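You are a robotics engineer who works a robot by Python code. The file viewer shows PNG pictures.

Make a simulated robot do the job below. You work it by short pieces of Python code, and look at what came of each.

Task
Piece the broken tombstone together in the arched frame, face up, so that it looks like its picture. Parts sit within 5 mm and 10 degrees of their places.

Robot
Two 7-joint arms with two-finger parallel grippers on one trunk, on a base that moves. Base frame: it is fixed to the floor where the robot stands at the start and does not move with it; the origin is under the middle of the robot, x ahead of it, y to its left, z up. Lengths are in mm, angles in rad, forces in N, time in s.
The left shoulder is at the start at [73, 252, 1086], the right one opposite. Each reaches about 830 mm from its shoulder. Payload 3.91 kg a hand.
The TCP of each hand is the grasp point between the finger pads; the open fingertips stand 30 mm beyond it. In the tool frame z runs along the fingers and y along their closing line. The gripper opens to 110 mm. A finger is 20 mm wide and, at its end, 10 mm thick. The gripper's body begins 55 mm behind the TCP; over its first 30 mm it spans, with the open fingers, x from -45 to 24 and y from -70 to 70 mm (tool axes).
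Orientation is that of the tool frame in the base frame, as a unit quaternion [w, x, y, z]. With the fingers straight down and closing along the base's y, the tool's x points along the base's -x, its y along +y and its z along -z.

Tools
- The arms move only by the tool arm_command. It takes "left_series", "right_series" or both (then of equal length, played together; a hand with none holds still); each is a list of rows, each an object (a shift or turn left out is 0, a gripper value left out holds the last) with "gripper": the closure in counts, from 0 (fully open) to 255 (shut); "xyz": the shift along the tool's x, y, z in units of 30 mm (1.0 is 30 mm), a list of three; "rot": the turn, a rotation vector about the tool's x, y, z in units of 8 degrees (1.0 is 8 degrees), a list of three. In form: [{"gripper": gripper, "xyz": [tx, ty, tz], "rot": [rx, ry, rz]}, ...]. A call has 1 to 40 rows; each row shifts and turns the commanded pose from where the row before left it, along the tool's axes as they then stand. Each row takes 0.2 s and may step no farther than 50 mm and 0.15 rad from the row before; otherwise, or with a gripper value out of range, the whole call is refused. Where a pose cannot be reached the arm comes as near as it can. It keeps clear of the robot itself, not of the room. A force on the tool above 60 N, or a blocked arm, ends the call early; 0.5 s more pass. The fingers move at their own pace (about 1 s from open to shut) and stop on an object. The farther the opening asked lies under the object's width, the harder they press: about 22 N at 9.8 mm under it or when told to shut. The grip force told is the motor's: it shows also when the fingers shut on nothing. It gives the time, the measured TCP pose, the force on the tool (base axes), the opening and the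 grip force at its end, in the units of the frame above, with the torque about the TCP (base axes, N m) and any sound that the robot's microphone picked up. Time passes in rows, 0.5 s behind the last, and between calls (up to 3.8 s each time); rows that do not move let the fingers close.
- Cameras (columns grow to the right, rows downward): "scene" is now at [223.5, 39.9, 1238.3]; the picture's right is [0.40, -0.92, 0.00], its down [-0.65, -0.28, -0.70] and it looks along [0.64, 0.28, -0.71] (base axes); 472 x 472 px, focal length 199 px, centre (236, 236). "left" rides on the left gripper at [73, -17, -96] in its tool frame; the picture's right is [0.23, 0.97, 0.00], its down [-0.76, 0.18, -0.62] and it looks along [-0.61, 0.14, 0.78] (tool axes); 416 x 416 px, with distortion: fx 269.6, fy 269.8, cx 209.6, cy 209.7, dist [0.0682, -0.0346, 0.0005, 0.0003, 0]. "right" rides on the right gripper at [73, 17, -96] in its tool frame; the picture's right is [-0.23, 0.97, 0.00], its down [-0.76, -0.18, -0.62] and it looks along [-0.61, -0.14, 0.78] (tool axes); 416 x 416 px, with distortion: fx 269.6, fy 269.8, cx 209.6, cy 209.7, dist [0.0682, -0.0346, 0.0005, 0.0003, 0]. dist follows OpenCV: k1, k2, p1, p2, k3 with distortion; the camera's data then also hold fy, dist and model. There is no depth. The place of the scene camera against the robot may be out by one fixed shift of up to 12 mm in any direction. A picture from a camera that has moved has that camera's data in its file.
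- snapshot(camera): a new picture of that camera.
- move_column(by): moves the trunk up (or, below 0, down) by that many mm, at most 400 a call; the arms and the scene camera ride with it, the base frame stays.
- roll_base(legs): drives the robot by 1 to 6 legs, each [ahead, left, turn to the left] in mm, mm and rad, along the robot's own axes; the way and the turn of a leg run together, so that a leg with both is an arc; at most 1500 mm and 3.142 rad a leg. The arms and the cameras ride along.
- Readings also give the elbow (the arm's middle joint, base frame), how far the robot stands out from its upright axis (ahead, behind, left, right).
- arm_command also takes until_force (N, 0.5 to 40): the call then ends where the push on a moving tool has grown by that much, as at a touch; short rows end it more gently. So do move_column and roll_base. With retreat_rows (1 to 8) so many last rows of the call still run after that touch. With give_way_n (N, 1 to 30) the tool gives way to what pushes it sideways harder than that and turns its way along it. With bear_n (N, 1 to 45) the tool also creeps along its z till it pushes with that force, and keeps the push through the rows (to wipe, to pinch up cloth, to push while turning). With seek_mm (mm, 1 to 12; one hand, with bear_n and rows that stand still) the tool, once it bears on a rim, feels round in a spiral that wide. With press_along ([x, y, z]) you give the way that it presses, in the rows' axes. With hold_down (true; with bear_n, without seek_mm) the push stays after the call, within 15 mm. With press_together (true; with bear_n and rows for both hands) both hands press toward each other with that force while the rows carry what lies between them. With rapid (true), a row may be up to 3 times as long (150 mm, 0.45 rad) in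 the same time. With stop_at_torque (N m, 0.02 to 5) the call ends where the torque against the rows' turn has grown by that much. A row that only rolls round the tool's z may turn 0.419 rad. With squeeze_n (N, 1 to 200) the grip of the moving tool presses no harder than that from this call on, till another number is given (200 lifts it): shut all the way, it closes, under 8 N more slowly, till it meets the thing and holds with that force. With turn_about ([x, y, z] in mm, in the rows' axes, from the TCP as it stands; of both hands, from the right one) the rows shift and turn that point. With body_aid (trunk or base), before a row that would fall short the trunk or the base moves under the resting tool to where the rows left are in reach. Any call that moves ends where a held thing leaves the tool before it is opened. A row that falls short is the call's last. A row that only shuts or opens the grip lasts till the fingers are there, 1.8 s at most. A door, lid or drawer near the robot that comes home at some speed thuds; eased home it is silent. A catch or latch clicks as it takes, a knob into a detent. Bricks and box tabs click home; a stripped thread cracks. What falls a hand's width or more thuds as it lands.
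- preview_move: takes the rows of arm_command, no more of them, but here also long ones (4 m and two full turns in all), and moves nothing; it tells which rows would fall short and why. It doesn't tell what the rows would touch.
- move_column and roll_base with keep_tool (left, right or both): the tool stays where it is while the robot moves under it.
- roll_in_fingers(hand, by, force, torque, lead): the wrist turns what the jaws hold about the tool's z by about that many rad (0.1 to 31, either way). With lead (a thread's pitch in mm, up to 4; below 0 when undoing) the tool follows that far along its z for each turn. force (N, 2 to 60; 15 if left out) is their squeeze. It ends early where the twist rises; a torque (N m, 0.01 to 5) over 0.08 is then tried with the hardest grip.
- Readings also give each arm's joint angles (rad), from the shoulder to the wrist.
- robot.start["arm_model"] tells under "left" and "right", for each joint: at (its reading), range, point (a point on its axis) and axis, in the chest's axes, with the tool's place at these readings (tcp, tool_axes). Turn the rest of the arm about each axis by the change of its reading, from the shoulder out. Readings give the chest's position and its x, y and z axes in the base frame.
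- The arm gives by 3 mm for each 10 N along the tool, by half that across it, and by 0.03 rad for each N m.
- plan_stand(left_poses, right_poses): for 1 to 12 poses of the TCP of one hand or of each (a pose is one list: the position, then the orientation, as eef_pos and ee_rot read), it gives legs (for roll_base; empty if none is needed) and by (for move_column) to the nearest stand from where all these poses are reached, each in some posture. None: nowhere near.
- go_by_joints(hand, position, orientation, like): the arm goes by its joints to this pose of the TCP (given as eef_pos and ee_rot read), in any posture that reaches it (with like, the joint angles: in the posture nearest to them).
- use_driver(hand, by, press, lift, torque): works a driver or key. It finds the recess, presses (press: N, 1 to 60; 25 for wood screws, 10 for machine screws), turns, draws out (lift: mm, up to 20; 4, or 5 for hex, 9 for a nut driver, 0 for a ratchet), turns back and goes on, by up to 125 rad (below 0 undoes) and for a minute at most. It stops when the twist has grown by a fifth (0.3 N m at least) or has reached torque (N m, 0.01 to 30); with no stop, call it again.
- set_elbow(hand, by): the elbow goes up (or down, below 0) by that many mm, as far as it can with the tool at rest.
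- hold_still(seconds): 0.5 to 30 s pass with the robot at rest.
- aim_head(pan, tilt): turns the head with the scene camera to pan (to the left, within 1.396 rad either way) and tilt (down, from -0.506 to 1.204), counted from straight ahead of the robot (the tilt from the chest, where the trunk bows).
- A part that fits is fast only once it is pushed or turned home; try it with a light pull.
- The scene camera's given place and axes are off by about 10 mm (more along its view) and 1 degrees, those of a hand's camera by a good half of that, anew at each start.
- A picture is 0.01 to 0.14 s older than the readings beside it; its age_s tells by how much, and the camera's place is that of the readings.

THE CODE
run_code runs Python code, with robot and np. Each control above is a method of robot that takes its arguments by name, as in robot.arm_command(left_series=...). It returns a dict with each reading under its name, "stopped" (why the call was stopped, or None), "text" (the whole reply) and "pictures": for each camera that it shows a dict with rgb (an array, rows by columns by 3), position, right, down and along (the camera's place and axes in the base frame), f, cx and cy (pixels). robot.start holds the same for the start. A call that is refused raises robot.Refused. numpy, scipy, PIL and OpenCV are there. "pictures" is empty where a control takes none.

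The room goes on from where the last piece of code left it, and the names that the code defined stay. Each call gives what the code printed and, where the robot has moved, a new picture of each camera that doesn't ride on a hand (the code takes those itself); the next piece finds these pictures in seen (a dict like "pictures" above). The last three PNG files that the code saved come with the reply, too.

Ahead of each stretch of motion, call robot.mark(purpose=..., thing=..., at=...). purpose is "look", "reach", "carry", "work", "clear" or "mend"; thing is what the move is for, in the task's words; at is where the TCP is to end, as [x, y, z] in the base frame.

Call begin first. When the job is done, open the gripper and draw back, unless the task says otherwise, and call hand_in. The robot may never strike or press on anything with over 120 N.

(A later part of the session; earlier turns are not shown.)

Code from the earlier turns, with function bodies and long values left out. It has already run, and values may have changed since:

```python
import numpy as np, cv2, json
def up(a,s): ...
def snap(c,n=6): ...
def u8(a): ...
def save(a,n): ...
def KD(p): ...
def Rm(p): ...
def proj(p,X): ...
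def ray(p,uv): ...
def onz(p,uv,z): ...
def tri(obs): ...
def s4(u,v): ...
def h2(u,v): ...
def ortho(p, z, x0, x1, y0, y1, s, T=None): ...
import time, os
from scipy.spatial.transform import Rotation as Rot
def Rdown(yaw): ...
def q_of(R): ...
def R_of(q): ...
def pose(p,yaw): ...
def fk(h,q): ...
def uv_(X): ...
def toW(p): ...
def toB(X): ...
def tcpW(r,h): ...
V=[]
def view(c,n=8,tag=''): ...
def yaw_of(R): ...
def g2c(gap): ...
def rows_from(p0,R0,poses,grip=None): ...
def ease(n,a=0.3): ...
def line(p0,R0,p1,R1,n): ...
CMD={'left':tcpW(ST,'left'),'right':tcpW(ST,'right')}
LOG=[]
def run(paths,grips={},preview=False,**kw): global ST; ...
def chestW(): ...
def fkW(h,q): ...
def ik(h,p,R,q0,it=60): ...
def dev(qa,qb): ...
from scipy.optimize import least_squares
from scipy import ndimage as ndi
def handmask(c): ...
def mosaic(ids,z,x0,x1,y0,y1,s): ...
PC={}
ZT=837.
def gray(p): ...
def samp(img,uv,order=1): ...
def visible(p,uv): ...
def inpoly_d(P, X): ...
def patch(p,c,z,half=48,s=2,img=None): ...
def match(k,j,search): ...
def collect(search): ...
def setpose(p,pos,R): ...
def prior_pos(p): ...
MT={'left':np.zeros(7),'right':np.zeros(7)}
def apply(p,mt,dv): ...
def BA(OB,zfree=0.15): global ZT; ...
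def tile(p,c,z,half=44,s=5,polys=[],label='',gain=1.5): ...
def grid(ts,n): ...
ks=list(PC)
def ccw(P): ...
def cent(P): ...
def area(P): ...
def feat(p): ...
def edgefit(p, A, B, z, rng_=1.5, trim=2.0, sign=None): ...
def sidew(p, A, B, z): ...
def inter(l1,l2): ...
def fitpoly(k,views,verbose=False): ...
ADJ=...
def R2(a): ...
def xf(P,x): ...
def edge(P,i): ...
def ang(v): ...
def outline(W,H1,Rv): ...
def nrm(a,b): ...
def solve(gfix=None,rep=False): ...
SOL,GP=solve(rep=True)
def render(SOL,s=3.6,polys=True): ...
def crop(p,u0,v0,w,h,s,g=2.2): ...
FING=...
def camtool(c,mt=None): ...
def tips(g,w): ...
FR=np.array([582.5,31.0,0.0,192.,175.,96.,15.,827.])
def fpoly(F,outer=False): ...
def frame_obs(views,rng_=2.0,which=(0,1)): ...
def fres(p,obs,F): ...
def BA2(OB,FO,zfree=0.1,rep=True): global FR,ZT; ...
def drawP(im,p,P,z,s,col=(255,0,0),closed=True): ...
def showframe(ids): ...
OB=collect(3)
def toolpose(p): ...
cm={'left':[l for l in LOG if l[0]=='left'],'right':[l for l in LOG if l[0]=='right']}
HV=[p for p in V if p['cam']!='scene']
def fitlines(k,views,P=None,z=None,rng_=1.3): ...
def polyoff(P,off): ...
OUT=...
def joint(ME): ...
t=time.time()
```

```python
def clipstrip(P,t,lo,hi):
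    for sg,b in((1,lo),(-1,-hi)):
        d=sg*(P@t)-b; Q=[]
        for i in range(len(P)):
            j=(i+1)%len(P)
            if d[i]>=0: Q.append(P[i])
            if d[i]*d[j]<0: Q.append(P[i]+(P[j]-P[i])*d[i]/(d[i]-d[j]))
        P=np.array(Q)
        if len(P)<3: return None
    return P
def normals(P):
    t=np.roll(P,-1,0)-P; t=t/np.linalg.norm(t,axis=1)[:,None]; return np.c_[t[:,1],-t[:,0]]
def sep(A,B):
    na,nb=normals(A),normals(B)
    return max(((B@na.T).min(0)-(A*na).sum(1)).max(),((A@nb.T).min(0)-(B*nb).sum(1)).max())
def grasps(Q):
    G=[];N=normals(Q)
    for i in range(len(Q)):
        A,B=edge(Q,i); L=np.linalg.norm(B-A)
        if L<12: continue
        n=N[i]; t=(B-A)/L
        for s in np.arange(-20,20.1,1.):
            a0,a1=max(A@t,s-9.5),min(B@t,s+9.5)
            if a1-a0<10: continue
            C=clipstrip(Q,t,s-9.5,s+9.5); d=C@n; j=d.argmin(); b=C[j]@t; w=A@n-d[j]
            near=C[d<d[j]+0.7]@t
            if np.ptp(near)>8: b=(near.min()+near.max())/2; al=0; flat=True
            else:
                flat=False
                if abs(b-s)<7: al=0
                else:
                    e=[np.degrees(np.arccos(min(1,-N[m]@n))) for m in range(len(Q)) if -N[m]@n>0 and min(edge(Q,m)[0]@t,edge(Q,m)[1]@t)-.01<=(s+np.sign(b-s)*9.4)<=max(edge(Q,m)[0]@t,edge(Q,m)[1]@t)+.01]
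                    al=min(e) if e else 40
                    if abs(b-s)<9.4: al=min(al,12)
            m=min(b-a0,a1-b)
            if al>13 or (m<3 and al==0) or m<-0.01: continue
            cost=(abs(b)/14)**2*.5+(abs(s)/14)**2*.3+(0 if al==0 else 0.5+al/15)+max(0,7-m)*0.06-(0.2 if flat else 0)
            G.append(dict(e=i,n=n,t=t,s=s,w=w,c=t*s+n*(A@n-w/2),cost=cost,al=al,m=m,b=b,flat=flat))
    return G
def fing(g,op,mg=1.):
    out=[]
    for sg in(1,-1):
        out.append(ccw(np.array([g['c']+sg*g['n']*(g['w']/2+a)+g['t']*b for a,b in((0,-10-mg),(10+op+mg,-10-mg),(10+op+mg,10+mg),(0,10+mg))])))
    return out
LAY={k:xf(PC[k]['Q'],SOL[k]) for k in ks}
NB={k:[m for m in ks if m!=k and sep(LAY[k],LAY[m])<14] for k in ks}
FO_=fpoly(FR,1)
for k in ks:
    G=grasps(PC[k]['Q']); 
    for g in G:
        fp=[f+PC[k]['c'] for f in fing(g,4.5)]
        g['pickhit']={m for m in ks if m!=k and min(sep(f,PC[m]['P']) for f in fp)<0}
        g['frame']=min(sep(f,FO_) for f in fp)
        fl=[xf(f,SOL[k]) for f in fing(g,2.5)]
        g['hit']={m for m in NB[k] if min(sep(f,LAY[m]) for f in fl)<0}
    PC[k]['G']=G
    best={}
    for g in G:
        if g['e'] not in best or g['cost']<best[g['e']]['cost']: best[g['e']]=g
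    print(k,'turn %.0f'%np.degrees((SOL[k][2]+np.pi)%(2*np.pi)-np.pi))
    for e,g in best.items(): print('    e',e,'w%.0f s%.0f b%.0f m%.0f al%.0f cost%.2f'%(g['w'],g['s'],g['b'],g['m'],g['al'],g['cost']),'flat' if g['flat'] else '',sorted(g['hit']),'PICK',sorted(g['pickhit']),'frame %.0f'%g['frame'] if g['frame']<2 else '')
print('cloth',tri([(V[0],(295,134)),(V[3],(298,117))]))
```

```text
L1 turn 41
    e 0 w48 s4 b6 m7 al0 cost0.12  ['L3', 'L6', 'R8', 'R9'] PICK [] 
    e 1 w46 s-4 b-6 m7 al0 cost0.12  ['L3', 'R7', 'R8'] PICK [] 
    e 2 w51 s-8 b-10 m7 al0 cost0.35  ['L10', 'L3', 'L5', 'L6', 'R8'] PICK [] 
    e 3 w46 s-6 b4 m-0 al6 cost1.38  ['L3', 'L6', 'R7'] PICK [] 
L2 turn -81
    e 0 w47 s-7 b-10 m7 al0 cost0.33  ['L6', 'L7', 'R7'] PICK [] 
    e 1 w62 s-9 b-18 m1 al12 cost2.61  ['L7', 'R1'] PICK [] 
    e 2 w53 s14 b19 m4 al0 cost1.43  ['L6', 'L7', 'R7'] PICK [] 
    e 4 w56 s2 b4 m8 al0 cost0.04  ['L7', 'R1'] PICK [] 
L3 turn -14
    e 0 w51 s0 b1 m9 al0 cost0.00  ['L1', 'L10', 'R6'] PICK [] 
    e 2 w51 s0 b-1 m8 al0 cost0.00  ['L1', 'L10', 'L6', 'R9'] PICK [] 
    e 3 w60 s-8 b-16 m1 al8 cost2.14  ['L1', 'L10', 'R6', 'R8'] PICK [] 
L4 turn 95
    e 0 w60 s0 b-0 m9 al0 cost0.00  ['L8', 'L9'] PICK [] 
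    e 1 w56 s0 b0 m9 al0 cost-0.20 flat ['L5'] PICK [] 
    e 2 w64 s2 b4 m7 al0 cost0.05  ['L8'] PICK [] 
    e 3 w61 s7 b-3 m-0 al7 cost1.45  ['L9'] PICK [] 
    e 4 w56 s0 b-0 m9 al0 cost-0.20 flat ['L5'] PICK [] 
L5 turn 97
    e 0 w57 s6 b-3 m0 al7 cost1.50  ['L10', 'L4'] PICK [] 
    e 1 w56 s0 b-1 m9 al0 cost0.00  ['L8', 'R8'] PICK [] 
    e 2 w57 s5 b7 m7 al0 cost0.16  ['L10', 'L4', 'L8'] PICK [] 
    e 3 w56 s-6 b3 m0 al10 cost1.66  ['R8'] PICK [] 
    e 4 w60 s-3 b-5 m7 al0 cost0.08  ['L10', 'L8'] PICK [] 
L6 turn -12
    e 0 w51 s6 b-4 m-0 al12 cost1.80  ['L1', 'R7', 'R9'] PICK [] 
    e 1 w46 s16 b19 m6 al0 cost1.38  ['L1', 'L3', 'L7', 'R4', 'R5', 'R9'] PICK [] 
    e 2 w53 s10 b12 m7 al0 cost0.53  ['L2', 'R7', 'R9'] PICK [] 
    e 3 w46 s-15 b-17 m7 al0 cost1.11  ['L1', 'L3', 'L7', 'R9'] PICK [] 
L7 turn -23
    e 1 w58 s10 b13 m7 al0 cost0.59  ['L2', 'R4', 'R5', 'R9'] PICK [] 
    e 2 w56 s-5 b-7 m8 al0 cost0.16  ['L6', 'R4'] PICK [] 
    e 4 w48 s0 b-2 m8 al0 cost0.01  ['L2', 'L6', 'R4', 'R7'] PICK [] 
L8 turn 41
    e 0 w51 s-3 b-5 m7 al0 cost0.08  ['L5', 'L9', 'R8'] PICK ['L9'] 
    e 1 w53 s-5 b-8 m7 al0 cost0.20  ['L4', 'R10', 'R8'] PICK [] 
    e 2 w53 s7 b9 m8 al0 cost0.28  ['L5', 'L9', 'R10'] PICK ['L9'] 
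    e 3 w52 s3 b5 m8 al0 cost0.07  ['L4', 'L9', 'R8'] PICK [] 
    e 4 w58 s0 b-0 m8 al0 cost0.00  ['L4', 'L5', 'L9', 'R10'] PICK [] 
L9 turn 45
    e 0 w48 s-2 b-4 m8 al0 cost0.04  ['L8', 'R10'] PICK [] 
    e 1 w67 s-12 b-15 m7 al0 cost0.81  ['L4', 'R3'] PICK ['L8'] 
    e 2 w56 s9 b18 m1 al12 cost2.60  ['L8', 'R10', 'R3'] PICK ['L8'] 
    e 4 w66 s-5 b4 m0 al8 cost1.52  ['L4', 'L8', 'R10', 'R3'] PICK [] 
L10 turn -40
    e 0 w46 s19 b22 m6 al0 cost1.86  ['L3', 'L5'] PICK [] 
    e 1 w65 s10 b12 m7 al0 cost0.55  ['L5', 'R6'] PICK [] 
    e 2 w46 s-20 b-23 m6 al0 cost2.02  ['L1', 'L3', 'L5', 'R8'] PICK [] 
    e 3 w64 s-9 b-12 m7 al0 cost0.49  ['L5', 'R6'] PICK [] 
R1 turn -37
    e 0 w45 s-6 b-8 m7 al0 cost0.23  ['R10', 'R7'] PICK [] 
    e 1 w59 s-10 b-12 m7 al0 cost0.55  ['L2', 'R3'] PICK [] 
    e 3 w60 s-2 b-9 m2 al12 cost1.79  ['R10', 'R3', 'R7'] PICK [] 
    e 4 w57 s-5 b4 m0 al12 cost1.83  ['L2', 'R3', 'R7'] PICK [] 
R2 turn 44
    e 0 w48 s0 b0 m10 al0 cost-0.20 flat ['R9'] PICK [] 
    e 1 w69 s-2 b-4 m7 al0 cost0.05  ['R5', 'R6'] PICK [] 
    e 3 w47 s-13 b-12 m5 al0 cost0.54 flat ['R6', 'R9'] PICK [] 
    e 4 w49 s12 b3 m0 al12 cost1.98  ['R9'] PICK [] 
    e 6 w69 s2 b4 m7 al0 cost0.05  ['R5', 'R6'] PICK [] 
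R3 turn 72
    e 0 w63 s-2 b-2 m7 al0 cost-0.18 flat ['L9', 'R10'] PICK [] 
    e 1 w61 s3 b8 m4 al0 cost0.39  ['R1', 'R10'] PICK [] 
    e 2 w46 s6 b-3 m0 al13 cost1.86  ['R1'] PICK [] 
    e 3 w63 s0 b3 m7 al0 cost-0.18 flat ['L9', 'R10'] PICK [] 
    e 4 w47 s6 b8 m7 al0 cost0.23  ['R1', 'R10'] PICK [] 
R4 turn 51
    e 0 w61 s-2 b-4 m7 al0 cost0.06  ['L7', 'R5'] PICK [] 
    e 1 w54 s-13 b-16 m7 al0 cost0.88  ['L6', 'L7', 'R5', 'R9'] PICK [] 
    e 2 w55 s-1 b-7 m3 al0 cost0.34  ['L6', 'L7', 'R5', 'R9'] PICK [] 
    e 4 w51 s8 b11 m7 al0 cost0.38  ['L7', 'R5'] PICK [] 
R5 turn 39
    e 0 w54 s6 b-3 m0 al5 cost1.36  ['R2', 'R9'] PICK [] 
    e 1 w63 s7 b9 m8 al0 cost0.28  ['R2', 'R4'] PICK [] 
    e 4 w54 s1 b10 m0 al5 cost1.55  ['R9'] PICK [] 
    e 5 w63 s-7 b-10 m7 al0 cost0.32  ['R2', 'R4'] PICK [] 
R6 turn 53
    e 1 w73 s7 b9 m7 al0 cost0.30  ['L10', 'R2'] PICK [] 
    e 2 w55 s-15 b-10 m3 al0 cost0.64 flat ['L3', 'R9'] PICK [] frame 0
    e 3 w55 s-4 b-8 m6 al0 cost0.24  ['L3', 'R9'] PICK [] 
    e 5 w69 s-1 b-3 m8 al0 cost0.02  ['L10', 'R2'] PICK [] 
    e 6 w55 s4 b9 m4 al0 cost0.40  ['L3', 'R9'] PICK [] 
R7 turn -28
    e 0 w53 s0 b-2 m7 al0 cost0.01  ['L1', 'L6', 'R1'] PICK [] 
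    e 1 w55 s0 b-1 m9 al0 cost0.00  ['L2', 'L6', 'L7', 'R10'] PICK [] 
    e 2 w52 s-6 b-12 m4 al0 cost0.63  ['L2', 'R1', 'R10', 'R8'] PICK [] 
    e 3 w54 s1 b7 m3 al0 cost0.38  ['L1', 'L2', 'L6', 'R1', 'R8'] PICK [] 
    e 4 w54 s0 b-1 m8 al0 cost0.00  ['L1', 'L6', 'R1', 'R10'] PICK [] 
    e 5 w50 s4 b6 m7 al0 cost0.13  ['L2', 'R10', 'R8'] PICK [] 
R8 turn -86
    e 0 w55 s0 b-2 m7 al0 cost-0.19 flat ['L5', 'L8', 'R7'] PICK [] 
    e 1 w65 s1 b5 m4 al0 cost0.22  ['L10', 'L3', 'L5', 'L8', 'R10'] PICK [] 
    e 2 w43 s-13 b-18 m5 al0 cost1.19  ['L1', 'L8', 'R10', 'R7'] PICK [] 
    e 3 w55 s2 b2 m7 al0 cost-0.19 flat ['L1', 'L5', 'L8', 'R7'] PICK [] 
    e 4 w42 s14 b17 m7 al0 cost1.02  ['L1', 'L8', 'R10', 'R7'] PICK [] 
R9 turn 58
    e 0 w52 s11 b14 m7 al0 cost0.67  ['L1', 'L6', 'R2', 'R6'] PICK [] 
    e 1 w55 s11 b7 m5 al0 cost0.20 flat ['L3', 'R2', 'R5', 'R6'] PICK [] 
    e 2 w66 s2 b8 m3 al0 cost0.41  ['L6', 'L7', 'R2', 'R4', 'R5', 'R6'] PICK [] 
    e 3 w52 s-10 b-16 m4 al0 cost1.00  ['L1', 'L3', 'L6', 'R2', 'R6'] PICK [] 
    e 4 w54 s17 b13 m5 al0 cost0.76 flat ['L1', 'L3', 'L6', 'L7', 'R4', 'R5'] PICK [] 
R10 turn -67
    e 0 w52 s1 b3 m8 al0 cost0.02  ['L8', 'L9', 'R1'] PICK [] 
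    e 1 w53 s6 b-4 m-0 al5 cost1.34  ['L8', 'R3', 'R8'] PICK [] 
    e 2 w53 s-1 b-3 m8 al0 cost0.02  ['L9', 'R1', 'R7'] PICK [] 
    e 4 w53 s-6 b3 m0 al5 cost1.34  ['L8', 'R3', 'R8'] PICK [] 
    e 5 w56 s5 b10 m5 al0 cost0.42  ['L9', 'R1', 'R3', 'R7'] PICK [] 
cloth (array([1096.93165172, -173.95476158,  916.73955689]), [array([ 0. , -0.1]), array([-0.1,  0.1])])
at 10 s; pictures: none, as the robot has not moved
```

```python
import itertools
ADJ2=ADJ+[('L3',1,'R8',4)]
CON={k:[] for k in ks}
for k,i,m,j in ADJ: CON[k].append((m,normals(LAY[k])[i])); CON[m].append((k,normals(LAY[m])[j]))
CON['L3'].append(('R8',normals(LAY['L3'])[1])); CON['R8'].append(('L3',normals(LAY['R8'])[4]))
for k,i,o in OUT: CON[k].append(('F',normals(LAY[k])[i]))
DD=np.stack([np.cos(np.radians(np.arange(360))),np.sin(np.radians(np.arange(360)))],1)
def cone(k,placed):
    N=np.array([n for m,n in CON[k] if m=='F' or m in placed])
    if len(N)==0: return 1.,np.zeros(2),0
    v=(DD@N.T).min(1); return v.max(),DD[v.argmax()],len(N)
def pcost(k,placed):
    c,d,n=cone(k,placed)
    gs=[(g['cost']+(0.7 if g['hit']&placed else 0),i) for i,g in enumerate(PC[k]['G']) if g['cost']<0.9 and g['frame']>0.5 and not (g['pickhit']-placed)]
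    gc,i=min(gs)
    cost=gc+(0 if c>0.35 else 0.4 if c>0.12 else 1.2 if c>-0.3 else 1.6)
    if n==0: cost+=5
    elif c>0.975: cost+=2
    return cost,i,c
N=20; masks=np.arange(1<<N,dtype=np.int32); CT=[]
for k in ks:
    rel=sorted(set(NB[k])|set().union(*[g['pickhit']|g['hit'] for g in PC[k]['G']]))
    tab=np.array([pcost(k,{rel[b] for b in range(len(rel)) if s>>b&1})[0] for s in range(1<<len(rel))],np.float32)
    idx=np.zeros(1<<N,np.int16)
    for b,m in enumerate(rel): idx|=(((masks>>ks.index(m))&1)<<b).astype(np.int16)
    CT.append(tab[idx])
pc=np.zeros(1<<N,np.int8)
for b in range(N): pc+=((masks>>b)&1).astype(np.int8)
def dp(lastok,sw=0.05,first='R3'):
    D=np.full((2,1<<N),1e6,np.float32); D[:,-1]=0; A=np.zeros((2,1<<N),np.int8)
    for n in range(N-1,-1,-1):
        S=masks[pc==n]
        for b,k in enumerate(ks):
            if n==N-1 and k not in lastok: continue
            if n==0 and first and k!=first: continue
            s=S[(S>>b)&1==0]; h=int(k[0]=='R'); c=CT[b][s]+D[h,s|(1<<b)]
            for prev in(0,1):
                cc=c+(sw if prev!=h else 0); w=cc<D[prev,s]; D[prev,s[w]]=cc[w]; A[prev,s[w]]=b
    s=0;h=1;o=[]
    for n in range(N): b=int(A[h,s]); o.append(ks[b]); s|=1<<b; h=int(ks[b][0]=='R')
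    return D[1,0],o
def descr(o):
    for n,k in enumerate(o):
        c,i,cn=pcost(k,set(o[:n])); g=PC[k]['G'][i]; print('%s(e%d c%.2f%s)'%(k,g['e'],cn,' DROP' if g['hit']&set(o[:n]) else ''),end=' ')
    print()
for last in (['L1','R8','R7','L6','L3'],['L1'],ks):
    c,o=dp(last); print(c); descr(o)
```

```text
16.576916
R3(e0 c0.71) R1(e0 c0.62) R4(e0 c0.96) L2(e0 c0.70) L7(e4 c0.38 DROP) L9(e0 c0.69) R5(e1 c0.47 DROP) R2(e0 c0.38) R6(e3 c0.44) R10(e2 c0.31 DROP) R9(e1 c-0.13 DROP) L6(e2 c0.62 DROP) L10(e3 c0.63 DROP) L3(e0 c0.26 DROP) L1(e1 c0.59 DROP) R8(e0 c0.44) L8(e4 c0.45 DROP) L4(e1 c-0.33) L5(e1 c-0.70 DROP) R7(e1 c-0.76 DROP) 
17.226913
R3(e0 c0.71) R1(e0 c0.62) R4(e0 c0.96) R5(e1 c0.47 DROP) R2(e0 c0.38) R6(e3 c0.44) L2(e0 c0.70) L7(e4 c0.38 DROP) L9(e0 c0.69) L10(e3 c0.63 DROP) L3(e0 c0.74 DROP) R10(e2 c0.31 DROP) R7(e1 c0.39 DROP) R8(e0 c0.44 DROP) L6(e2 c0.71 DROP) L8(e4 c0.45 DROP) L4(e1 c-0.33) L5(e1 c-0.70 DROP) R9(e1 c-0.81 DROP) L1(e1 c-0.54 DROP) 
16.395683
R3(e0 c0.71) R1(e0 c0.62) R5(e1 c0.96) R2(e0 c0.38) R6(e3 c0.44) L9(e0 c0.69) L10(e3 c0.63 DROP) L5(e1 c0.75) L8(e1 c0.21) L4(e1 c-0.71 DROP) R4(e0 c0.40 DROP) R8(e0 c0.87 DROP) R7(e1 c0.46) L2(e4 c0.26 DROP) L7(e4 c0.38 DROP) L6(e2 c0.71 DROP) L1(e1 c0.35 DROP) L3(e0 c-0.28 DROP) R9(e1 c-0.81 DROP) R10(e2 c-0.77 DROP)
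at 10 s; pictures: none, as the robot has not moved
```

```python
del CT,masks,pc
ZF=ZT+4.0   # top of a piece seated in the frame (to be measured)
POSE={k:np.r_[PC[k]['c'],0.] for k in ks}; STAT={k:'loose' for k in ks}; SIG={k:np.array([.15,.15,.003]) for k in ks}
HELD={'left':None,'right':None}   # (piece, 6-vector in tool frame)
for k in ks:
    Q=PC[k]['Q']; t=np.arange(-45,45,0.8); X=np.stack(np.meshgrid(t,t),-1).reshape(-1,2); X=X[inpoly_d(Q,X)>1.5]
    p=V[PC[k]['ref']]; uv=proj(p,np.c_[X+PC[k]['c'],np.full(len(X),ZT)]); ok=visible(p,uv); X=X[ok]
    PC[k]['X']=X; PC[k]['T']=samp(gray(p),uv[ok],3)
BODY={}
for c,pl in(('left',[(0,486),(832,598),(832,832),(0,832)]),('right',[(0,620),(25,595),(832,485),(832,832),(0,832)])):
    m=np.ones((832,832),np.uint8); cv2.fillPoly(m,[np.array(pl,np.int32)],0); BODY[c]=m[::2,::2].copy()
def fillhull(m,uv):
    uv=np.clip(uv,-2000,2000); cv2.fillConvexPoly(m,cv2.convexHull(np.round(uv).astype(np.int32)),0)
def fingermask(c,gap):
    m=BODY[c].copy(); ct=camtool(c)
    for sg in(1,-1):
        fillhull(m,proj(ct,np.array([(x,sg*(gap/2+y),z) for x in(-10.3,10.3) for y in(0,10.5) for z in(30,0)])))
        fillhull(m,proj(ct,np.array([(x,sg*(gap/2+y),z) for x in(-11.5,11.5) for y,z in((0,12),(16,10),(22,-25),(0,-25))])))
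        fillhull(m,proj(ct,np.array([(x,sg*(gap/2+y),z) for x in(-13,13) for y,z in((0,-45),(28,-45),(28,-22),(0,-22))])))
    return m
FL=np.diag([-1.,1,-1])
def heldT(x):  # piece (top-face frame) -> tool ; x=(tx,ty,theta,tz,rx,ry)
    return np.array([x[0],x[1],x[3]]),Rot.from_rotvec([x[4],x[5],0]).as_matrix()@FL@Rot.from_euler('z',x[2]).as_matrix()
def zof(k): return ZT if STAT[k]=='loose' else ZF
def prism(Q,t,R,h=20.): return np.vstack([np.c_[Q,np.zeros(len(Q))],np.c_[Q,np.full(len(Q),-h)]])@R.T+t
def worldprism(k):
    return prism(PC[k]['Q'],np.r_[POSE[k][:2],zof(k)],Rot.from_euler('z',POSE[k][2]).as_matrix())
def newview(h,n=8,tag=''):
    p=view(h,n,tag); p['pos0']=p['position'].copy(); p['R0']=Rm(p); apply(p,MT[h],np.zeros(6))
    tf,Rf=fkW(h,p['q'])[:2]; p['fk']=(tf,Rf); ct=camtool(h)
    pos=0.5*p['position']+0.5*(tf+Rf@ct['position']); setpose(p,pos,Rm(p)); p['prior']=(pos.copy(),Rm(p)); p['cmd']=CMD[h]
    p['mask']=cv2.erode(fingermask(h,p['gap']),np.ones((5,5),np.uint8)); return p
def photo(g,uv,T,B):
    I=ndi.map_coordinates(g,[uv[:,1],uv[:,0]],order=1,mode='nearest'); I=I-B@(B.T@I)
    return I/np.sqrt((I**2).mean())-T
def basis(X):
    x,y=(X/25).T; return np.linalg.qr(np.c_[np.ones(len(x)),x,y,x*x,x*y,y*y])[0]
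def register(p,zfree=False,useframe=True,skip=(),update=True,quiet=False,hsig=None):
    global ZF
    h=p['cam']; g=ndi.gaussian_filter(gray(p),0.6); ct=camtool(h); pos0,R0=p['prior']; held=HELD[h]
    def cam(d): q=dict(f=p['f'],fy=p['fy'],cx=p['cx'],cy=p['cy'],dist=p['dist']); setpose(q,pos0+d[:3],R0@Rot.from_rotvec(d[3:]).as_matrix()); return q
    m0=cv2.erode(fingermask(h,p['gap']),np.ones((5,5),np.uint8)); m1=m0.copy()
    if held:
        mm=np.ones_like(m0); fillhull(mm,proj(ct,prism(PC[held[0]]['Q'],*heldT(held[1])))); m1&=cv2.erode(mm,np.ones((11,11),np.uint8))
    items=[]; x=[np.zeros(6),[0.]]; xs=[np.r_[.5,.5,.8,[.0015]*3],[2. if zfree else .05]]; n=7
    for k in ks:
        if k in skip or (STAT[k]=='held' and not(held and held[0]==k)): continue
        X=PC[k]['X']
        if STAT[k]=='held':
            x0=held[1].copy(); s0=hsig if hsig is not None else np.array([2,2,.06,.35,.008,.008]); mk=m0
            def uvf(d,dz,y,X): t,R=heldT(y); return proj(ct,X@R[:,:2].T+t)
        else:
            x0=POSE[k].copy(); s0=SIG[k]; mk=m1
            def uvf(d,dz,y,X,k=k): return proj(cam(d),np.c_[xf(X,y),np.full(len(X),zof(k)+(dz if STAT[k]!='loose' else 0))])
        uv=uvf(np.zeros(6),0,x0,X); ok=visible(dict(mask=mk),uv)&(uv>6).all(1)&(uv<409).all(1)
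        if ok.sum()<500: continue
        X=X[ok]; T=PC[k]['T'][ok]; B=basis(X); T=T-B@(B.T@T)
        if T.std()<0.07 or (np.abs(T)>0.25).sum()<40: continue
        sd=T.std(); T=T/sd
        if cv2.contourArea(cv2.convexHull(uv[ok].astype(np.float32)))<0.33*0.64*ok.sum(): continue
        it=dict(k=k,X=X,T=T,B=B,f=uvf,i=slice(n,n+len(x0)),x0=x0); n+=len(x0); items.append(it); x.append(x0); xs.append(s0)
    xp=np.concatenate(x); xs=np.concatenate(xs); x=xp.copy(); gb=ndi.gaussian_filter(g,1.5)
    for it in items:     # coarse search for uncertain pieces
        if xs[it['i']][0]>0.7:
            r_=min(9,2.5*xs[it['i']][0]); X=it['X'][::3]; B=basis(X); T=it['T'][::3]; T=T-B@(B.T@T); T/=T.std(); best=(9,)
            for a in np.arange(-2,3)*min(.07,xs[it['i']][2]):
                y=it['x0'].copy(); y[2]+=a; u0=it['f'](x[:6],0,y,X); e=np.eye(len(y)); ux=it['f'](x[:6],0,y+e[0],X)-u0; uy=it['f'](x[:6],0,y+e[1],X)-u0
                for dx in np.arange(-r_,r_+.1,1.25):
                    for dy in np.arange(-r_,r_+.1,1.25):
                        c=(photo(gb,u0+dx*ux+dy*uy,T,B)**2).mean()
                        if c<best[0]: best=(c,y+dx*e[0]+dy*e[1])
            x[it['i']]=best[1]
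    mf=m1.copy()
    for k in ks:
        if STAT[k]=='placed': mm=np.ones_like(m0); fillhull(mm,proj(cam(x[:6]),worldprism(k))); mf&=cv2.erode(mm,np.ones((3,3),np.uint8))
    FOb=[]
    for itn in range(12):
        if useframe and itn in(3,7):
            q=cam(x[:6]); q.update(mask=mf,ft=feat(p),id=p['id']); FOb=frame_obs([q],1.8 if itn==3 else 1.0)
        H=np.diag(1/xs**2); b=(xp-x)/xs**2; gg=gb if itn<3 else g
        for it in items:
            ii=np.r_[np.arange(7),np.arange(n)[it['i']]]; f=lambda v:photo(gg,it['f'](v[:6],v[6],v[7:],it['X']),it['T'],it['B'])
            v=x[ii]; r=f(v); st=np.r_[.05,.05,.05,[3e-4]*3,.05,.05,.05,1e-3,.1,2e-3,2e-3][:len(v)]
            J=np.stack([(f(v+np.eye(len(v))[j]*st[j])-r)/st[j] for j in range(len(v))],1)
            it['ncc']=1-(r**2).mean()/2; s=max(np.sqrt((r**2).mean()),0.2); w=1/(s*s*25)/(1+(r/(2.5*s))**2)
            if itn>4 and it['ncc']<0.7: continue
            H[np.ix_(ii,ii)]+=J.T@(J*w[:,None]); b[ii]-=J.T@(r*w)
        if FOb:
            f=lambda d:fres(cam(d),FOb,FR); r=f(x[:6]); st=np.r_[.05,.05,.05,[3e-4]*3]
            J=np.stack([(f(x[:6]+np.eye(6)[j]*st[j])-r)/st[j] for j in range(6)],1); w=0.5/(1+(r/1.5)**2)
            H[:6,:6]+=J.T@(J*w[:,None]); b[:6]-=J.T@(r*w)
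        x=x+np.linalg.solve(H,b)
    sd=np.sqrt(np.diag(np.linalg.inv(H))); q=cam(x[:6]); setpose(p,q['position'],Rm(q)); p['FO']=FOb; p['mask1']=m1; p['maskf']=mf
    p['tool']=toolpose(p); p['found']={}; txt=[]
    for it in items:
        k=it['k']; y=x[it['i']]; d=y-it['x0']; p['found'][k]=(STAT[k],y.copy(),it['ncc'])
        if STAT[k]=='held':
            txt.append('HELD %s ncc%.2f xy %s th %.1f z %.2f tilt %s d %s dth %.2f'%(k,it['ncc'],np.round(y[:2],2),np.degrees(y[2]),y[3],np.round(np.degrees(y[4:]),2),np.round(d[[0,1,3]],2),np.degrees(d[2])))
            if update and it['ncc']>.7: HELD[h]=(k,y.copy())
        else:
            txt.append('%s ncc%.2f d(%.2f %.2f %.2fdeg)'%(k,it['ncc'],d[0],d[1],np.degrees(d[2])))
            if update and it['ncc']>.7: POSE[k]=y.copy(); SIG[k]=np.maximum(sd[it['i']],[.15,.15,.003])
    if update and zfree: ZF+=x[6]
    if not quiet:
        print('view',p['id'],'cam d',np.round(x[:3],2),np.round(x[3:6]*1e3,1),'sd',np.round(sd[:3],2),'frame n',len(FOb),np.round(np.median(np.abs(fres(q,FOb,FR))),1) if FOb else '','dz %.2f'%x[6] if zfree else '')
        print('  '+'; '.join(txt))
        if 'cmd' in p: print('  tool',np.round(p['tool'][0],2),'-cmd',np.round(p['tool'][0]-p['cmd'][0],2),np.round(Rot.from_matrix(p['tool'][1]@p['cmd'][1].T).as_rotvec()*1e3,1))
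    return p
def overlay(p,s=3,extra=[],name='o.png',crop=(0,416,0,290)):
    a=p['rgb']; im=u8(up(a,s)*min(2.2,215/np.percentile(a[:260],99))).copy(); h=p['cam']
    drawP(im,p,fpoly(FR),FR[7],s,(0,255,0))
    for k in ks:
        if STAT[k]!='held' and np.linalg.norm(POSE[k][:2]-p['tool'][0][:2])<170: drawP(im,p,xf(PC[k]['Q'],POSE[k]),zof(k),s,(255,0,0))
    if HELD[h]:
        uv=proj(camtool(h),prism(PC[HELD[h][0]]['Q'],*heldT(HELD[h][1]))); n=len(uv)//2
        cv2.polylines(im,[np.round(((uv[:n]+.5)*s-.5)*16).astype(np.int32)],True,(0,255,255),1,cv2.LINE_AA,4)
    for P,z,col in extra: drawP(im,p,P,z,s,col)
    im=im[crop[2]*s:crop[3]*s,crop[0]*s:crop[1]*s]
    if name: save(im,name)
    return im
t=time.time()
for i in (13,9,6):
    p=dict(V[i]); p['prior']=(p['position']+[.6,-.5,.7],Rm(p)); register(p,update=False)
print(time.time()-t)
im=overlay(p,2,name=None); m=cv2.resize(fingermask('left',110),None,fx=2,fy=2)[:580]; im[m==0]=im[m==0]//2+60; save(im,'o.png')
```

```text
view 13 cam d [-0.31 -0.65 -0.44] [-4.2 -1.7 -0.9] sd [0.26 0.1  0.21] frame n 0  
  R1 ncc0.99 d(-0.03 0.01 0.04deg); R2 ncc1.00 d(-0.03 -0.11 0.05deg); R3 ncc0.99 d(-0.08 -0.06 0.03deg)
view 9 cam d [-0.35 -0.57 -0.53] [-3.6 -1.3 -0.8] sd [0.17 0.12 0.16] frame n 10 0.4 
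  R1 ncc0.87 d(-0.02 -0.01 0.01deg); R2 ncc0.94 d(-0.01 0.04 0.01deg); R3 ncc0.87 d(-0.10 0.04 -0.01deg); R4 ncc0.94 d(0.03 0.02 -0.03deg); R5 ncc0.96 d(-0.05 0.01 -0.01deg); R6 ncc0.99 d(-0.06 -0.11 -0.04deg); R7 ncc1.00 d(-0.02 -0.20 0.01deg); R8 ncc1.00 d(-0.02 -0.11 0.01deg)
view 6 cam d [-0.36 -0.7  -0.2 ] [-4.1 -1.6 -1.2] sd [0.17 0.1  0.16] frame n 7 0.4 
  L3 ncc0.94 d(-0.06 0.01 -0.01deg); L4 ncc0.81 d(-0.21 0.04 -0.04deg); L5 ncc0.94 d(0.07 0.08 0.10deg); L6 ncc0.95 d(0.02 -0.04 0.02deg); L7 ncc0.97 d(-0.09 -0.03 0.02deg); L8 ncc0.99 d(-0.05 0.11 0.01deg); L9 ncc0.99 d(-0.04 -0.14 0.06deg); L10 ncc0.99 d(-0.04 -0.23 0.02deg)
3.0561509132385254
at 10 s; pictures: o.png
```

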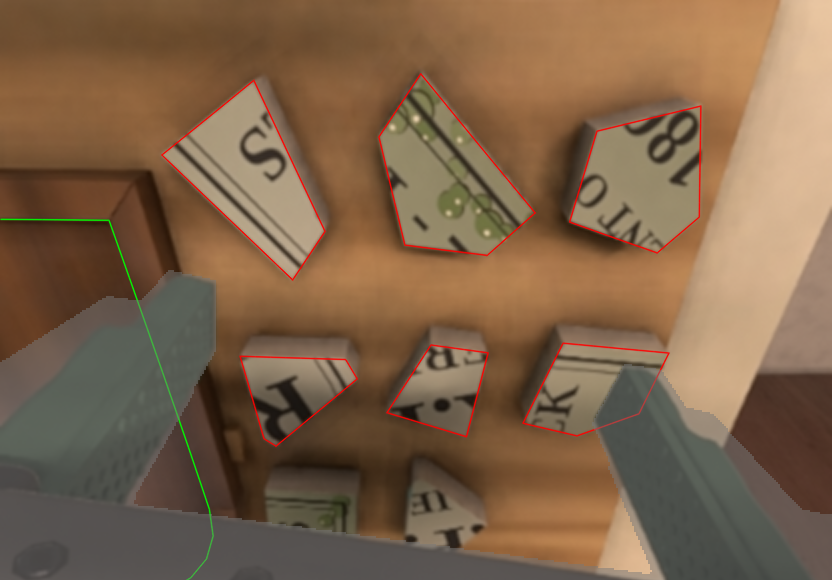

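```python
def photoJ(G,fuv,v,T,B):
    uv=fuv(v); c=[uv[:,1],uv[:,0]]; I,Ix,Iy=[ndi.map_coordinates(a,c,order=1,mode='nearest').astype(float) for a in G]
    D=[(fuv(v+np.eye(len(v))[j]*1e-6)-uv)/1e-6 for j in range(len(v))]
    J=np.stack([Ix*d[:,0]+Iy*d[:,1] for d in D],1)
    I=I-B@(B.T@I); J=J-B@(B.T@J); s=np.sqrt((I**2).mean()); I=I/s; J=J/s; J=J-np.outer(I,I@J/len(I))
    return I-T,J
def grads(g): gy,gx=np.gradient(g); return g,gx,gy
def register(p,zfree=False,useframe=True,skip=(),update=True,quiet=False,hsig=None):
    global ZF
    h=p['cam']; g=ndi.gaussian_filter(gray(p),0.6); ct=camtool(h); pos0,R0=p['prior']; held=HELD[h]
    def cam(d): q=dict(f=p['f'],fy=p['fy'],cx=p['cx'],cy=p['cy'],dist=p['dist']); setpose(q,pos0+d[:3],R0@Rot.from_rotvec(d[3:]).as_matrix()); return q
    m0=cv2.erode(fingermask(h,p['gap']),np.ones((5,5),np.uint8)); m1=m0.copy()
    if held:
        mm=np.ones_like(m0); fillhull(mm,proj(ct,prism(PC[held[0]]['Q'],*heldT(held[1])))); m1&=cv2.erode(mm,np.ones((11,11),np.uint8))
    items=[]; x=[np.zeros(6),[0.]]; xs=[np.r_[.5,.5,.8,[.0015]*3],[2. if zfree else .05]]; n=7
    for k in ks:
        if k in skip or (STAT[k]=='held' and not(held and held[0]==k)): continue
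        X=PC[k]['X']
        if STAT[k]=='held':
            x0=held[1].copy(); s0=hsig if hsig is not None else np.array([1,1,.03,.3,.008,.008]); mk=m0
            def uvf(d,dz,y,X): t,R=heldT(y); return proj(ct,X@R[:,:2].T+t)
        else:
            x0=POSE[k].copy(); s0=SIG[k]; mk=m1
            def uvf(d,dz,y,X,k=k): return proj(cam(d),np.c_[xf(X,y),np.full(len(X),zof(k)+(dz if STAT[k]!='loose' else 0))])
        uv=uvf(np.zeros(6),0,x0,X); ok=visible(dict(mask=mk),uv)&(uv>6).all(1)&(uv<409).all(1)
        if ok.sum()<500: continue
        X=X[ok]; T=PC[k]['T'][ok]; B=basis(X); T=T-B@(B.T@T)
        if T.std()<0.07 or (np.abs(T)>0.25).sum()<40: continue
        sd=T.std(); T=T/sd
        if cv2.contourArea(cv2.convexHull(uv[ok].astype(np.float32)))<0.4*0.64*ok.sum(): continue
        it=dict(k=k,X=X,T=T,B=B,f=uvf,i=slice(n,n+len(x0)),x0=x0); n+=len(x0); items.append(it); x.append(x0); xs.append(s0)
    xp=np.concatenate(x); xs=np.concatenate(xs); x=xp.copy(); gb=ndi.gaussian_filter(g,1.5); GB,GG=grads(gb),grads(g)
    for it in items:
        if xs[it['i']][0]>0.7:
            r_=1.25*round(min(9,2.5*xs[it['i']][0])/1.25); X=it['X'][::3]; B=basis(X); T=it['T'][::3]; T=T-B@(B.T@T); T/=T.std(); best=(9,)
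            for a in np.arange(-2,3)*min(.07,xs[it['i']][2]):
                y=it['x0'].copy(); y[2]+=a; u0=it['f'](x[:6],0,y,X); e=np.eye(len(y)); ux=it['f'](x[:6],0,y+e[0],X)-u0; uy=it['f'](x[:6],0,y+e[1],X)-u0
                for dx in np.arange(-r_,r_+.1,1.25):
                    for dy in np.arange(-r_,r_+.1,1.25):
                        c=(photo(gb,u0+dx*ux+dy*uy,T,B)**2).mean()
                        if c<best[0]: best=(c,y+dx*e[0]+dy*e[1])
            x[it['i']]=best[1]
    mf=m1.copy()
    for k in ks:
        if STAT[k]=='placed': mm=np.ones_like(m0); fillhull(mm,proj(cam(x[:6]),worldprism(k))); mf&=cv2.erode(mm,np.ones((3,3),np.uint8))
    FOb=[]
    for itn in range(14):
        if useframe and itn in(4,9):
            q=cam(x[:6]); q.update(mask=mf,ft=feat(p),id=p['id']); FOb=frame_obs([q],1.8 if itn==4 else 1.0)
        H=np.diag(1/xs**2); b=(xp-x)/xs**2
        for it in items:
            ii=np.r_[np.arange(7),np.arange(n)[it['i']]]
            r,J=photoJ(GB if itn<3 else GG,lambda v:it['f'](v[:6],v[6],v[7:],it['X']),x[ii],it['T'],it['B'])
            it['ncc']=1-(r**2).mean()/2; s=max(np.sqrt((r**2).mean()),0.2); w=1/(s*s*25)/(1+(r/(2.5*s))**2)
            if itn>5 and it['ncc']<0.7: continue
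            H[np.ix_(ii,ii)]+=J.T@(J*w[:,None]); b[ii]-=J.T@(r*w)
        if FOb:
            f=lambda d:fres(cam(d),FOb,FR); r=f(x[:6]); st=np.r_[.05,.05,.05,[3e-4]*3]
            J=np.stack([(f(x[:6]+np.eye(6)[j]*st[j])-r)/st[j] for j in range(6)],1); w=0.5/(1+(r/1.5)**2)
            H[:6,:6]+=J.T@(J*w[:,None]); b[:6]-=J.T@(r*w)
        x=x+np.linalg.solve(H,b)
    sd=np.sqrt(np.diag(np.linalg.inv(H))); q=cam(x[:6]); setpose(p,q['position'],Rm(q)); p['FO']=FOb; p['mask1']=m1; p['maskf']=mf
    p['tool']=toolpose(p); p['found']={}; txt=[]; p['dz']=x[6]
    for it in items:
        k=it['k']; y=x[it['i']]; d=y-it['x0']; p['found'][k]=(STAT[k],y.copy(),it['ncc'])
        if STAT[k]=='held':
            txt.append('HELD %s ncc%.2f z %.2f tilt %s d %s dth %.2f'%(k,it['ncc'],y[3],np.round(np.degrees(y[4:]),2),np.round(d[[0,1,3]],2),np.degrees(d[2])))
            if update and it['ncc']>.7: HELD[h]=(k,y.copy())
        else:
            txt.append('%s %.2f (%.2f %.2f %.2f)'%(k,it['ncc'],d[0],d[1],np.degrees(d[2])))
            if update and it['ncc']>.7: POSE[k]=y.copy(); SIG[k]=np.maximum(sd[it['i']],[.15,.15,.003])
    if update and zfree: ZF+=x[6]
    if not quiet:
        print('view',p['id'],'cam d',np.round(x[:3],2),np.round(x[3:6]*1e3,1),'sd',np.round(sd[:3],2),'frame n',len(FOb),np.round(np.median(np.abs(fres(q,FOb,FR))),1) if FOb else '','dz %.2f'%x[6] if zfree else '')
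        print('  '+'; '.join(txt))
        if 'cmd' in p: print('  tool',np.round(p['tool'][0],2),'-cmd',np.round(p['tool'][0]-p['cmd'][0],2),np.round(Rot.from_matrix(p['tool'][1]@p['cmd'][1].T).as_rotvec()*1e3,1))
    return p
for i in (13,9,6):
    p=dict(V[i]); p['prior']=(p['position']+[.6,-.5,.7],Rm(p)); register(p,update=False)
# floor of the frame: foot of the inner wall
O=fpoly(FR)
for i,es in ((1,[0,1,2]),(5,[4,5,6,7,8,13]),(2,[14,0]),(3,[5,6,7,8])):
    for e_ in es:
        A,B=edge(O,e_); 
        if e_ in(0,13): A,B=A+(B-A)*(.55 if e_==0 else .02),A+(B-A)*(.98 if e_==0 else .45)
        p=V[i]; zs=np.arange(806,829,1.); pts=np.linspace(A,B,20)[2:-2]
        print(i,e_,' '.join('%3d'%samp(p['rgb'][...,0],proj(p,np.c_[pts,np.full(16,z)])).mean() for z in zs))
print('   ',' '.join('%3d'%z for z in zs))
```

```text
view 13 cam d [-0.41  0.33 -0.55] [-0.6 -0.9 -0.1] sd [0.29 0.29 0.24] frame n 0  
  R1 0.99 (0.01 0.02 0.01); R2 1.00 (0.02 -0.03 0.00); R3 0.99 (0.01 -0.02 0.01)
view 9 cam d [-0.42  0.27 -0.64] [-0.8 -0.8  0. ] sd [0.2  0.25 0.18] frame n 10 0.4 
  R1 0.87 (-0.03 -0.01 0.01); R2 0.94 (0.01 0.02 0.01); R3 0.87 (0.02 -0.00 0.01); R4 0.94 (0.05 0.07 -0.04); R5 0.96 (-0.00 0.02 -0.01); R6 0.99 (-0.00 -0.03 -0.02); R7 1.00 (-0.01 -0.05 -0.01); R8 1.00 (-0.02 -0.03 0.00)
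view 6 cam d [-0.57  0.4  -0.61] [-0.3 -0.1 -0.1] sd [0.21 0.27 0.21] frame n 7 0.4 
  L3 0.95 (-0.03 -0.02 -0.01); L4 0.82 (-0.08 0.01 -0.02); L5 0.94 (0.01 0.04 0.08); L6 0.95 (0.02 -0.00 0.01); L7 0.97 (-0.01 -0.00 0.01); L8 0.99 (0.03 0.03 0.02); L9 0.99 (0.03 0.00 0.02); L10 0.99 (0.02 -0.04 0.01)
1 0  55  53  52  50  49  47  45  44  42  41  40  39  38  38  38  38  39  42  46  52  60  69  78
1 1  68  67  65  63  60  58  56  53  51  48  46  44  43  42  41  41  40  40  39  38  38  38  38
1 2  40  38  37  37  37  37  37  37  37  37  37  37  38  38  38  38  38  38  38  38  38  39  39
5 4  50  49  48  47  46  45  44  42  41  40  38  37  37  36  36  37  38  40  43  46  51  55  59
5 5  46  45  44  43  43  42  40  39  38  37  36  35  34  33  33  34  34  36  38  41  44  48  51
5 6  52  52  51  49  48  47  46  45  43  42  40  39  38  37  37  37  38  40  43  47  51  55  59
5 7  43  42  41  40  39  38  37  37  36  35  34  34  34  34  34  35  36  38  40  44  47  52  56
5 8  48  48  47  46  45  44  42  41  40  38  37  35  34  34  33  34  35  37  39  43  47  51  56
5 13  35  33  32  30  29  28  27  26  26  25  25  24  24  25  26  27  29  31  35  38  42  46  50
2 14  70  70  70  70  70  70  70  70  70  70  70  70  70  70  69  69  69  68  67  66  64  63  61
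2 0  56  56  56  56  56  56  56  56  56  56  56  56  56  55  55  55  54  54  54  53  53  53  52
3 5  52  51  51  50  49  48  47  45  43  40  36  33  30  28  27  27  28  29  32  36  41  48  53
3 6  55  55  54  53  53  52  51  49  46  43  40  38  36  34  34  35  36  38  40  45  51  57  62
3 7  45  44  44  43  43  42  42  41  40  38  36  35  35  35  35  35  36  37  39  43  48  54  60
3 8  51  51  50  50  49  48  47  46  43  40  37  34  32  31  30  31  31  33  36  39  44  51  57
    806 807 808 809 810 811 812 813 814 815 816 817 818 819 820 821 822 823 824 825 826 827 828
at 10 s; pictures: none, as the robot has not moved
```

```python
DEPTH=6.0; TZ=30.
YAW={'left':-0.23,'right':0.23}
def wrap(a): return (a+np.pi)%(2*np.pi)-np.pi
def tiltof(R): return Rot.from_matrix(R@Rdown(yaw_of(R)).T).as_rotvec()
def near(a,ref): return ref+wrap(a-ref)
def mkpath(h,wps,R1=None,rad=25.,v0=5.,v1=4.,vmax=44.,A=14.):
    p0,R0=CMD[h]; y0=near(yaw_of(R0),YAW[h]); W=[np.r_[p0,y0]]+[np.array(w,float) for w in wps]
    sc=np.r_[1,1,1,305.]; dist=lambda d:np.maximum(np.linalg.norm(d[...,:3],axis=-1),np.abs(d[...,3])*305)
    pts=[W[0]]
    for i in range(1,len(W)-1):
        a,b=W[i-1]-W[i],W[i+1]-W[i]; da,db=dist(a),dist(b); ra=rad[i-1] if np.ndim(rad) else (rad,rad)
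        a=a*min(ra[0]/da,0.5 if i>1 else 1.); b=b*min(ra[1]/db,0.5 if i<len(W)-2 else 1.)
        for t in np.linspace(0,1,15): pts.append(W[i]+a*(1-t)**2+b*t*t)
    pts.append(W[-1]); pts=np.array(pts); s=np.r_[0,np.cumsum(dist(np.diff(pts,axis=0)))+1e-6*np.arange(1,len(pts))]
    S=np.linspace(0,s[-1],600); v=np.minimum(vmax,np.minimum(np.sqrt(v0**2+2*A*S),np.sqrt(v1**2+2*A*(s[-1]-S))))
    T=np.r_[0,np.cumsum(np.diff(S)*2/(v[1:]+v[:-1]))]; n=max(1,int(np.ceil(T[-1]))); Sn=np.interp(np.arange(1,n+1)/n*T[-1],T,S)
    X=np.stack([np.interp(Sn,s,pts[:,j]) for j in range(4)],1); t0=tiltof(R0); t1=tiltof(R1) if R1 is not None else np.zeros(3)
    return [(x[:3],Rot.from_rotvec(t0+(t1-t0)*u/s[-1]).as_matrix()@Rdown(x[3])) for x,u in zip(X,Sn)],W[-1][3]
def go(h,wps,R1=None,grip=None,preview=False,pre=[],kw={},**a):
    ps,y=mkpath(h,wps,R1,**a); ps=[CMD[h]]*len(pre)+ps
    g=None
    if grip is not None or pre:
        g=list(pre)+(list(grip(len(ps)-len(pre))) if callable(grip) else [grip]*(len(ps)-len(pre)))
    r=run({h:ps},{h:g},preview=preview,**kw)
    if not preview: YAW[h]=y if not r['stopped'] else near(yaw_of(CMD[h][1]),YAW[h])
    return r
def ramp(g0,g1,a=0.2,b=0.8): return lambda n:[g2c(np.interp((i+1)/n,[a,b],[g0,g1])) for i in range(n)]
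def graspxy(k,g): return xf(g['c'][None],POSE[k])[0],ang(g['n'])+POSE[k][2]-np.pi/2
def bestg(k,placed,e=None):
    gs=[(g['cost']+(0.7 if g['hit']&placed else 0),i) for i,g in enumerate(PC[k]['G']) if g['frame']>0.5 and not (g['pickhit']-placed) and (e is None or g['e']==e)]
    return PC[k]['G'][min(gs)[1]]
k='R3'; g=bestg(k,set(),0); c,y=graspxy(k,g); y=near(y,-1.2); y=y if abs(y+1.2)<1.6 else near(y+np.pi,-1.2); print(c,np.degrees(y),g['w'])
CUR={'right':dict(k=k,g=g,yaw=y)}
robot.mark(purpose="reach",thing="bottom-left corner piece of the tombstone",at=toB([*c,ZT-DEPTH+TZ]))
go('right',[[*c,905,y],[*c,882,y]],grip=ramp(110,g['w']+11))
p=register(newview('right',tag='hover R3')); overlay(p);
```

```text
[ 865.28543704 -286.18112448] -72.89122308095993 63.006165878031936
right t 13.0 tcp [ 866.2 -285.8  883.2] err [0.9 0.4 1.2] roterr [-0.24 -0.08  0.28] F [-1.2, 0.5, -0.5] gap 75.0 0.2 q [2.082, 0.602, -1.564, 1.037, -1.588, 1.553, -1.443]
["right joints allow a turn about the tool's z of: [4.363, -1.571]"]
view 14 cam d [ 0.61  0.93 -0.37] [-1.9  0.6  0.5] sd [0.22 0.21 0.21] frame n 0  
  R2 0.99 (-0.06 -0.01 0.09); R3 0.99 (-0.10 -0.10 0.08); R5 0.99 (0.10 0.03 0.00)
  tool [ 866.5  -285.62  882.62] -cmd [1.22 0.56 0.62] [ 0.3 -2.4  3.6]
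at 13 s; pictures: scene, o.png
```

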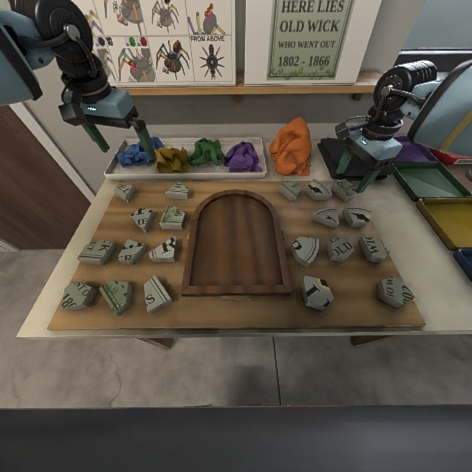

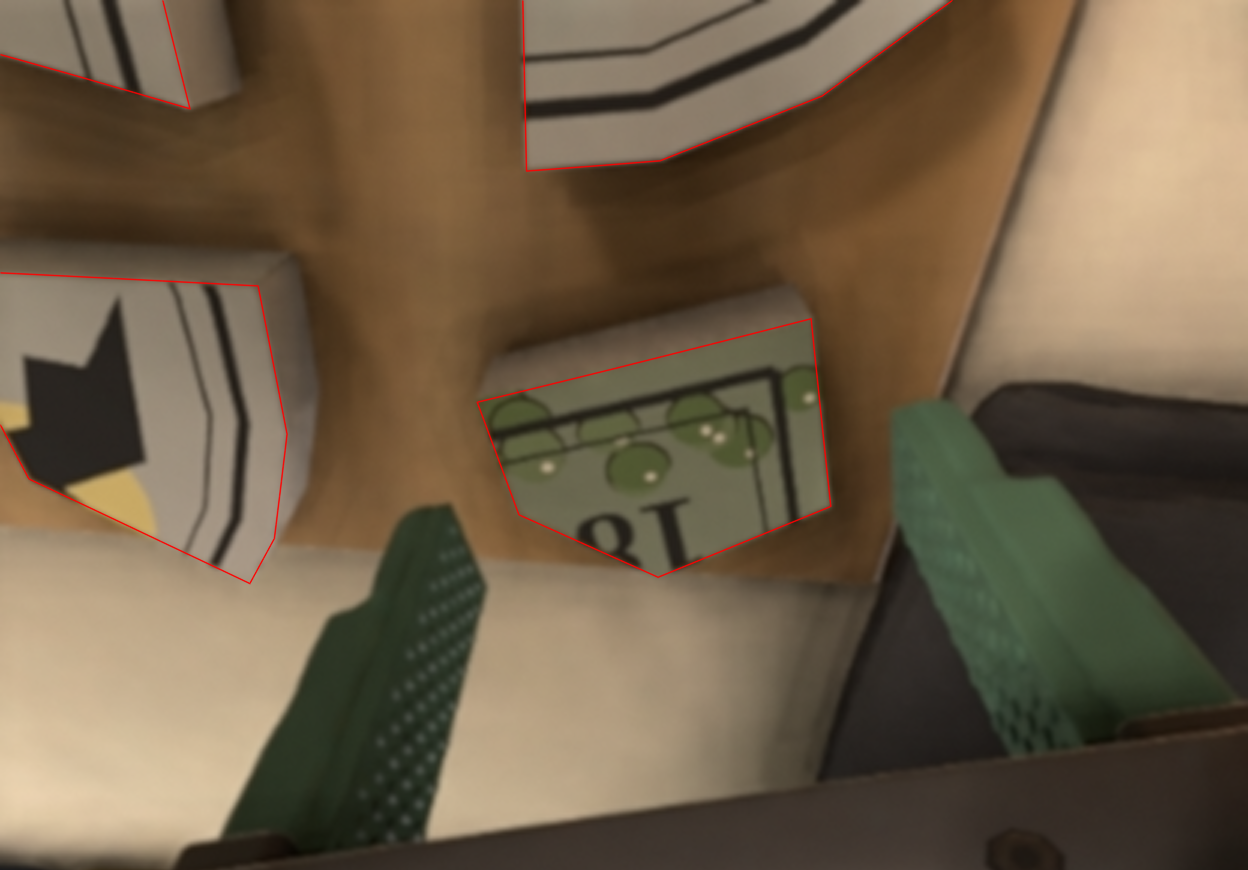

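```python
ERR={}
def seterr(p): ERR[p['cam']]=(p['tool'][0]-p['cmd'][0],p['tool'][1]@p['cmd'][1].T)
def cmdfor(h,t,R):
    e,E=ERR[h]; Rc=E.T@R; return np.r_[np.array(t)-e,near(yaw_of(Rc),YAW[h])],Rc
def sethold(h,k,tool):
    t,R=tool; tp=R.T@(np.r_[POSE[k][:2],zof(k)]-t); M=R.T@Rot.from_euler('z',POSE[k][2]).as_matrix()
    a=ang((FL@M)[:2,0]); rv=Rot.from_matrix(M@(FL@Rot.from_euler('z',a).as_matrix()).T).as_rotvec()
    HELD[h]=(k,np.r_[tp[:2],a,tp[2],rv[:2]]); STAT[k]='held'
def pick(h,depth=None,press=7.):
    cu=CUR[h]; k,g=cu['k'],cu['g']; c,y=graspxy(k,g); y=cu['yaw']+wrap(2*(y-cu['yaw']))/2; d=DEPTH if depth is None else depth
    w,Rc=cmdfor(h,[*c,ZT-d+TZ],Rdown(y)); ps,yy=mkpath(h,[w],Rc); YAW[h]=yy
    robot.mark(purpose="reach",thing=NAME[k],at=toB([*c,ZT-d+TZ]))
    r=run({h:ps+[ps[-1]]*2},{h:[None]*(len(ps)+1)+[g2c(g['w']-press)]})
    SIG[k]=np.array([1,1,.03]); p=register(newview(h,tag='grip '+k)); seterr(p)
    if k not in p['found'] or p['found'][k][2]<.7: print('NOT FOUND'); return p
    sethold(h,k,p['tool']); print('held',np.round(HELD[h][1],3),'depth %.1f'%(TZ-HELD[h][1][3]),'w %.1f'%g['w']); return p
NAME={k:'tombstone piece '+v for k,v in dict(L1='"E L"',L2='"H" (left edge)',L3='"P. IE"',L4='"66" (bottom right corner)',L5='"CK UT" (right edge)',L6='"R.I ER"',L7='"R" (left edge)',L8='"NT O 186"',L9='"-" (bottom edge)',L10='"S" (right edge)',R1='"W" (left edge)',R2='with the bat\'s right wing',R3='"18" (bottom left corner)',R4='with the top of the R (arch, left)',R5='with the bat\'s left wing',R6='"P" (arch, right)',R7='"OLD"',R8='"WIC"',R9='"I" under the bat',R10='"HO W 802"').items()}
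seterr(p); p=pick('right'); overlay(p);
```

```text
right t 14.4 tcp [ 862.7 -288.2  855.7] err [-1.3 -1.4  1. ] roterr [-0.07 -0.22 -0.11] F [0.1, 0.0, 1.1] gap 62.7 14.8 q [2.037, 0.609, -1.569, 1.049, -1.604, 1.506, -1.431]
["right joints allow a turn about the tool's z of: [4.363, -1.571]"]
view 15 cam d [ 0.7   1.02 -0.29] [-1.9  0.3  0.3] sd [0.22 0.2  0.2 ] frame n 0  
  R2 0.98 (-0.05 -0.07 0.09); R3 0.99 (-1.06 -0.20 -0.23); R5 0.99 (0.01 -0.02 0.00)
  tool [ 863.88 -286.27  855.1 ] -cmd [-0.09  0.57  0.36] [-0.1 -6.9 -1.2]
held [-2.2340e+00  1.3050e+00  1.2730e+00  2.3749e+01  4.0000e-03  2.0000e-03] depth 6.3 w 63.0
at 14 s; pictures: scene, o.png
```

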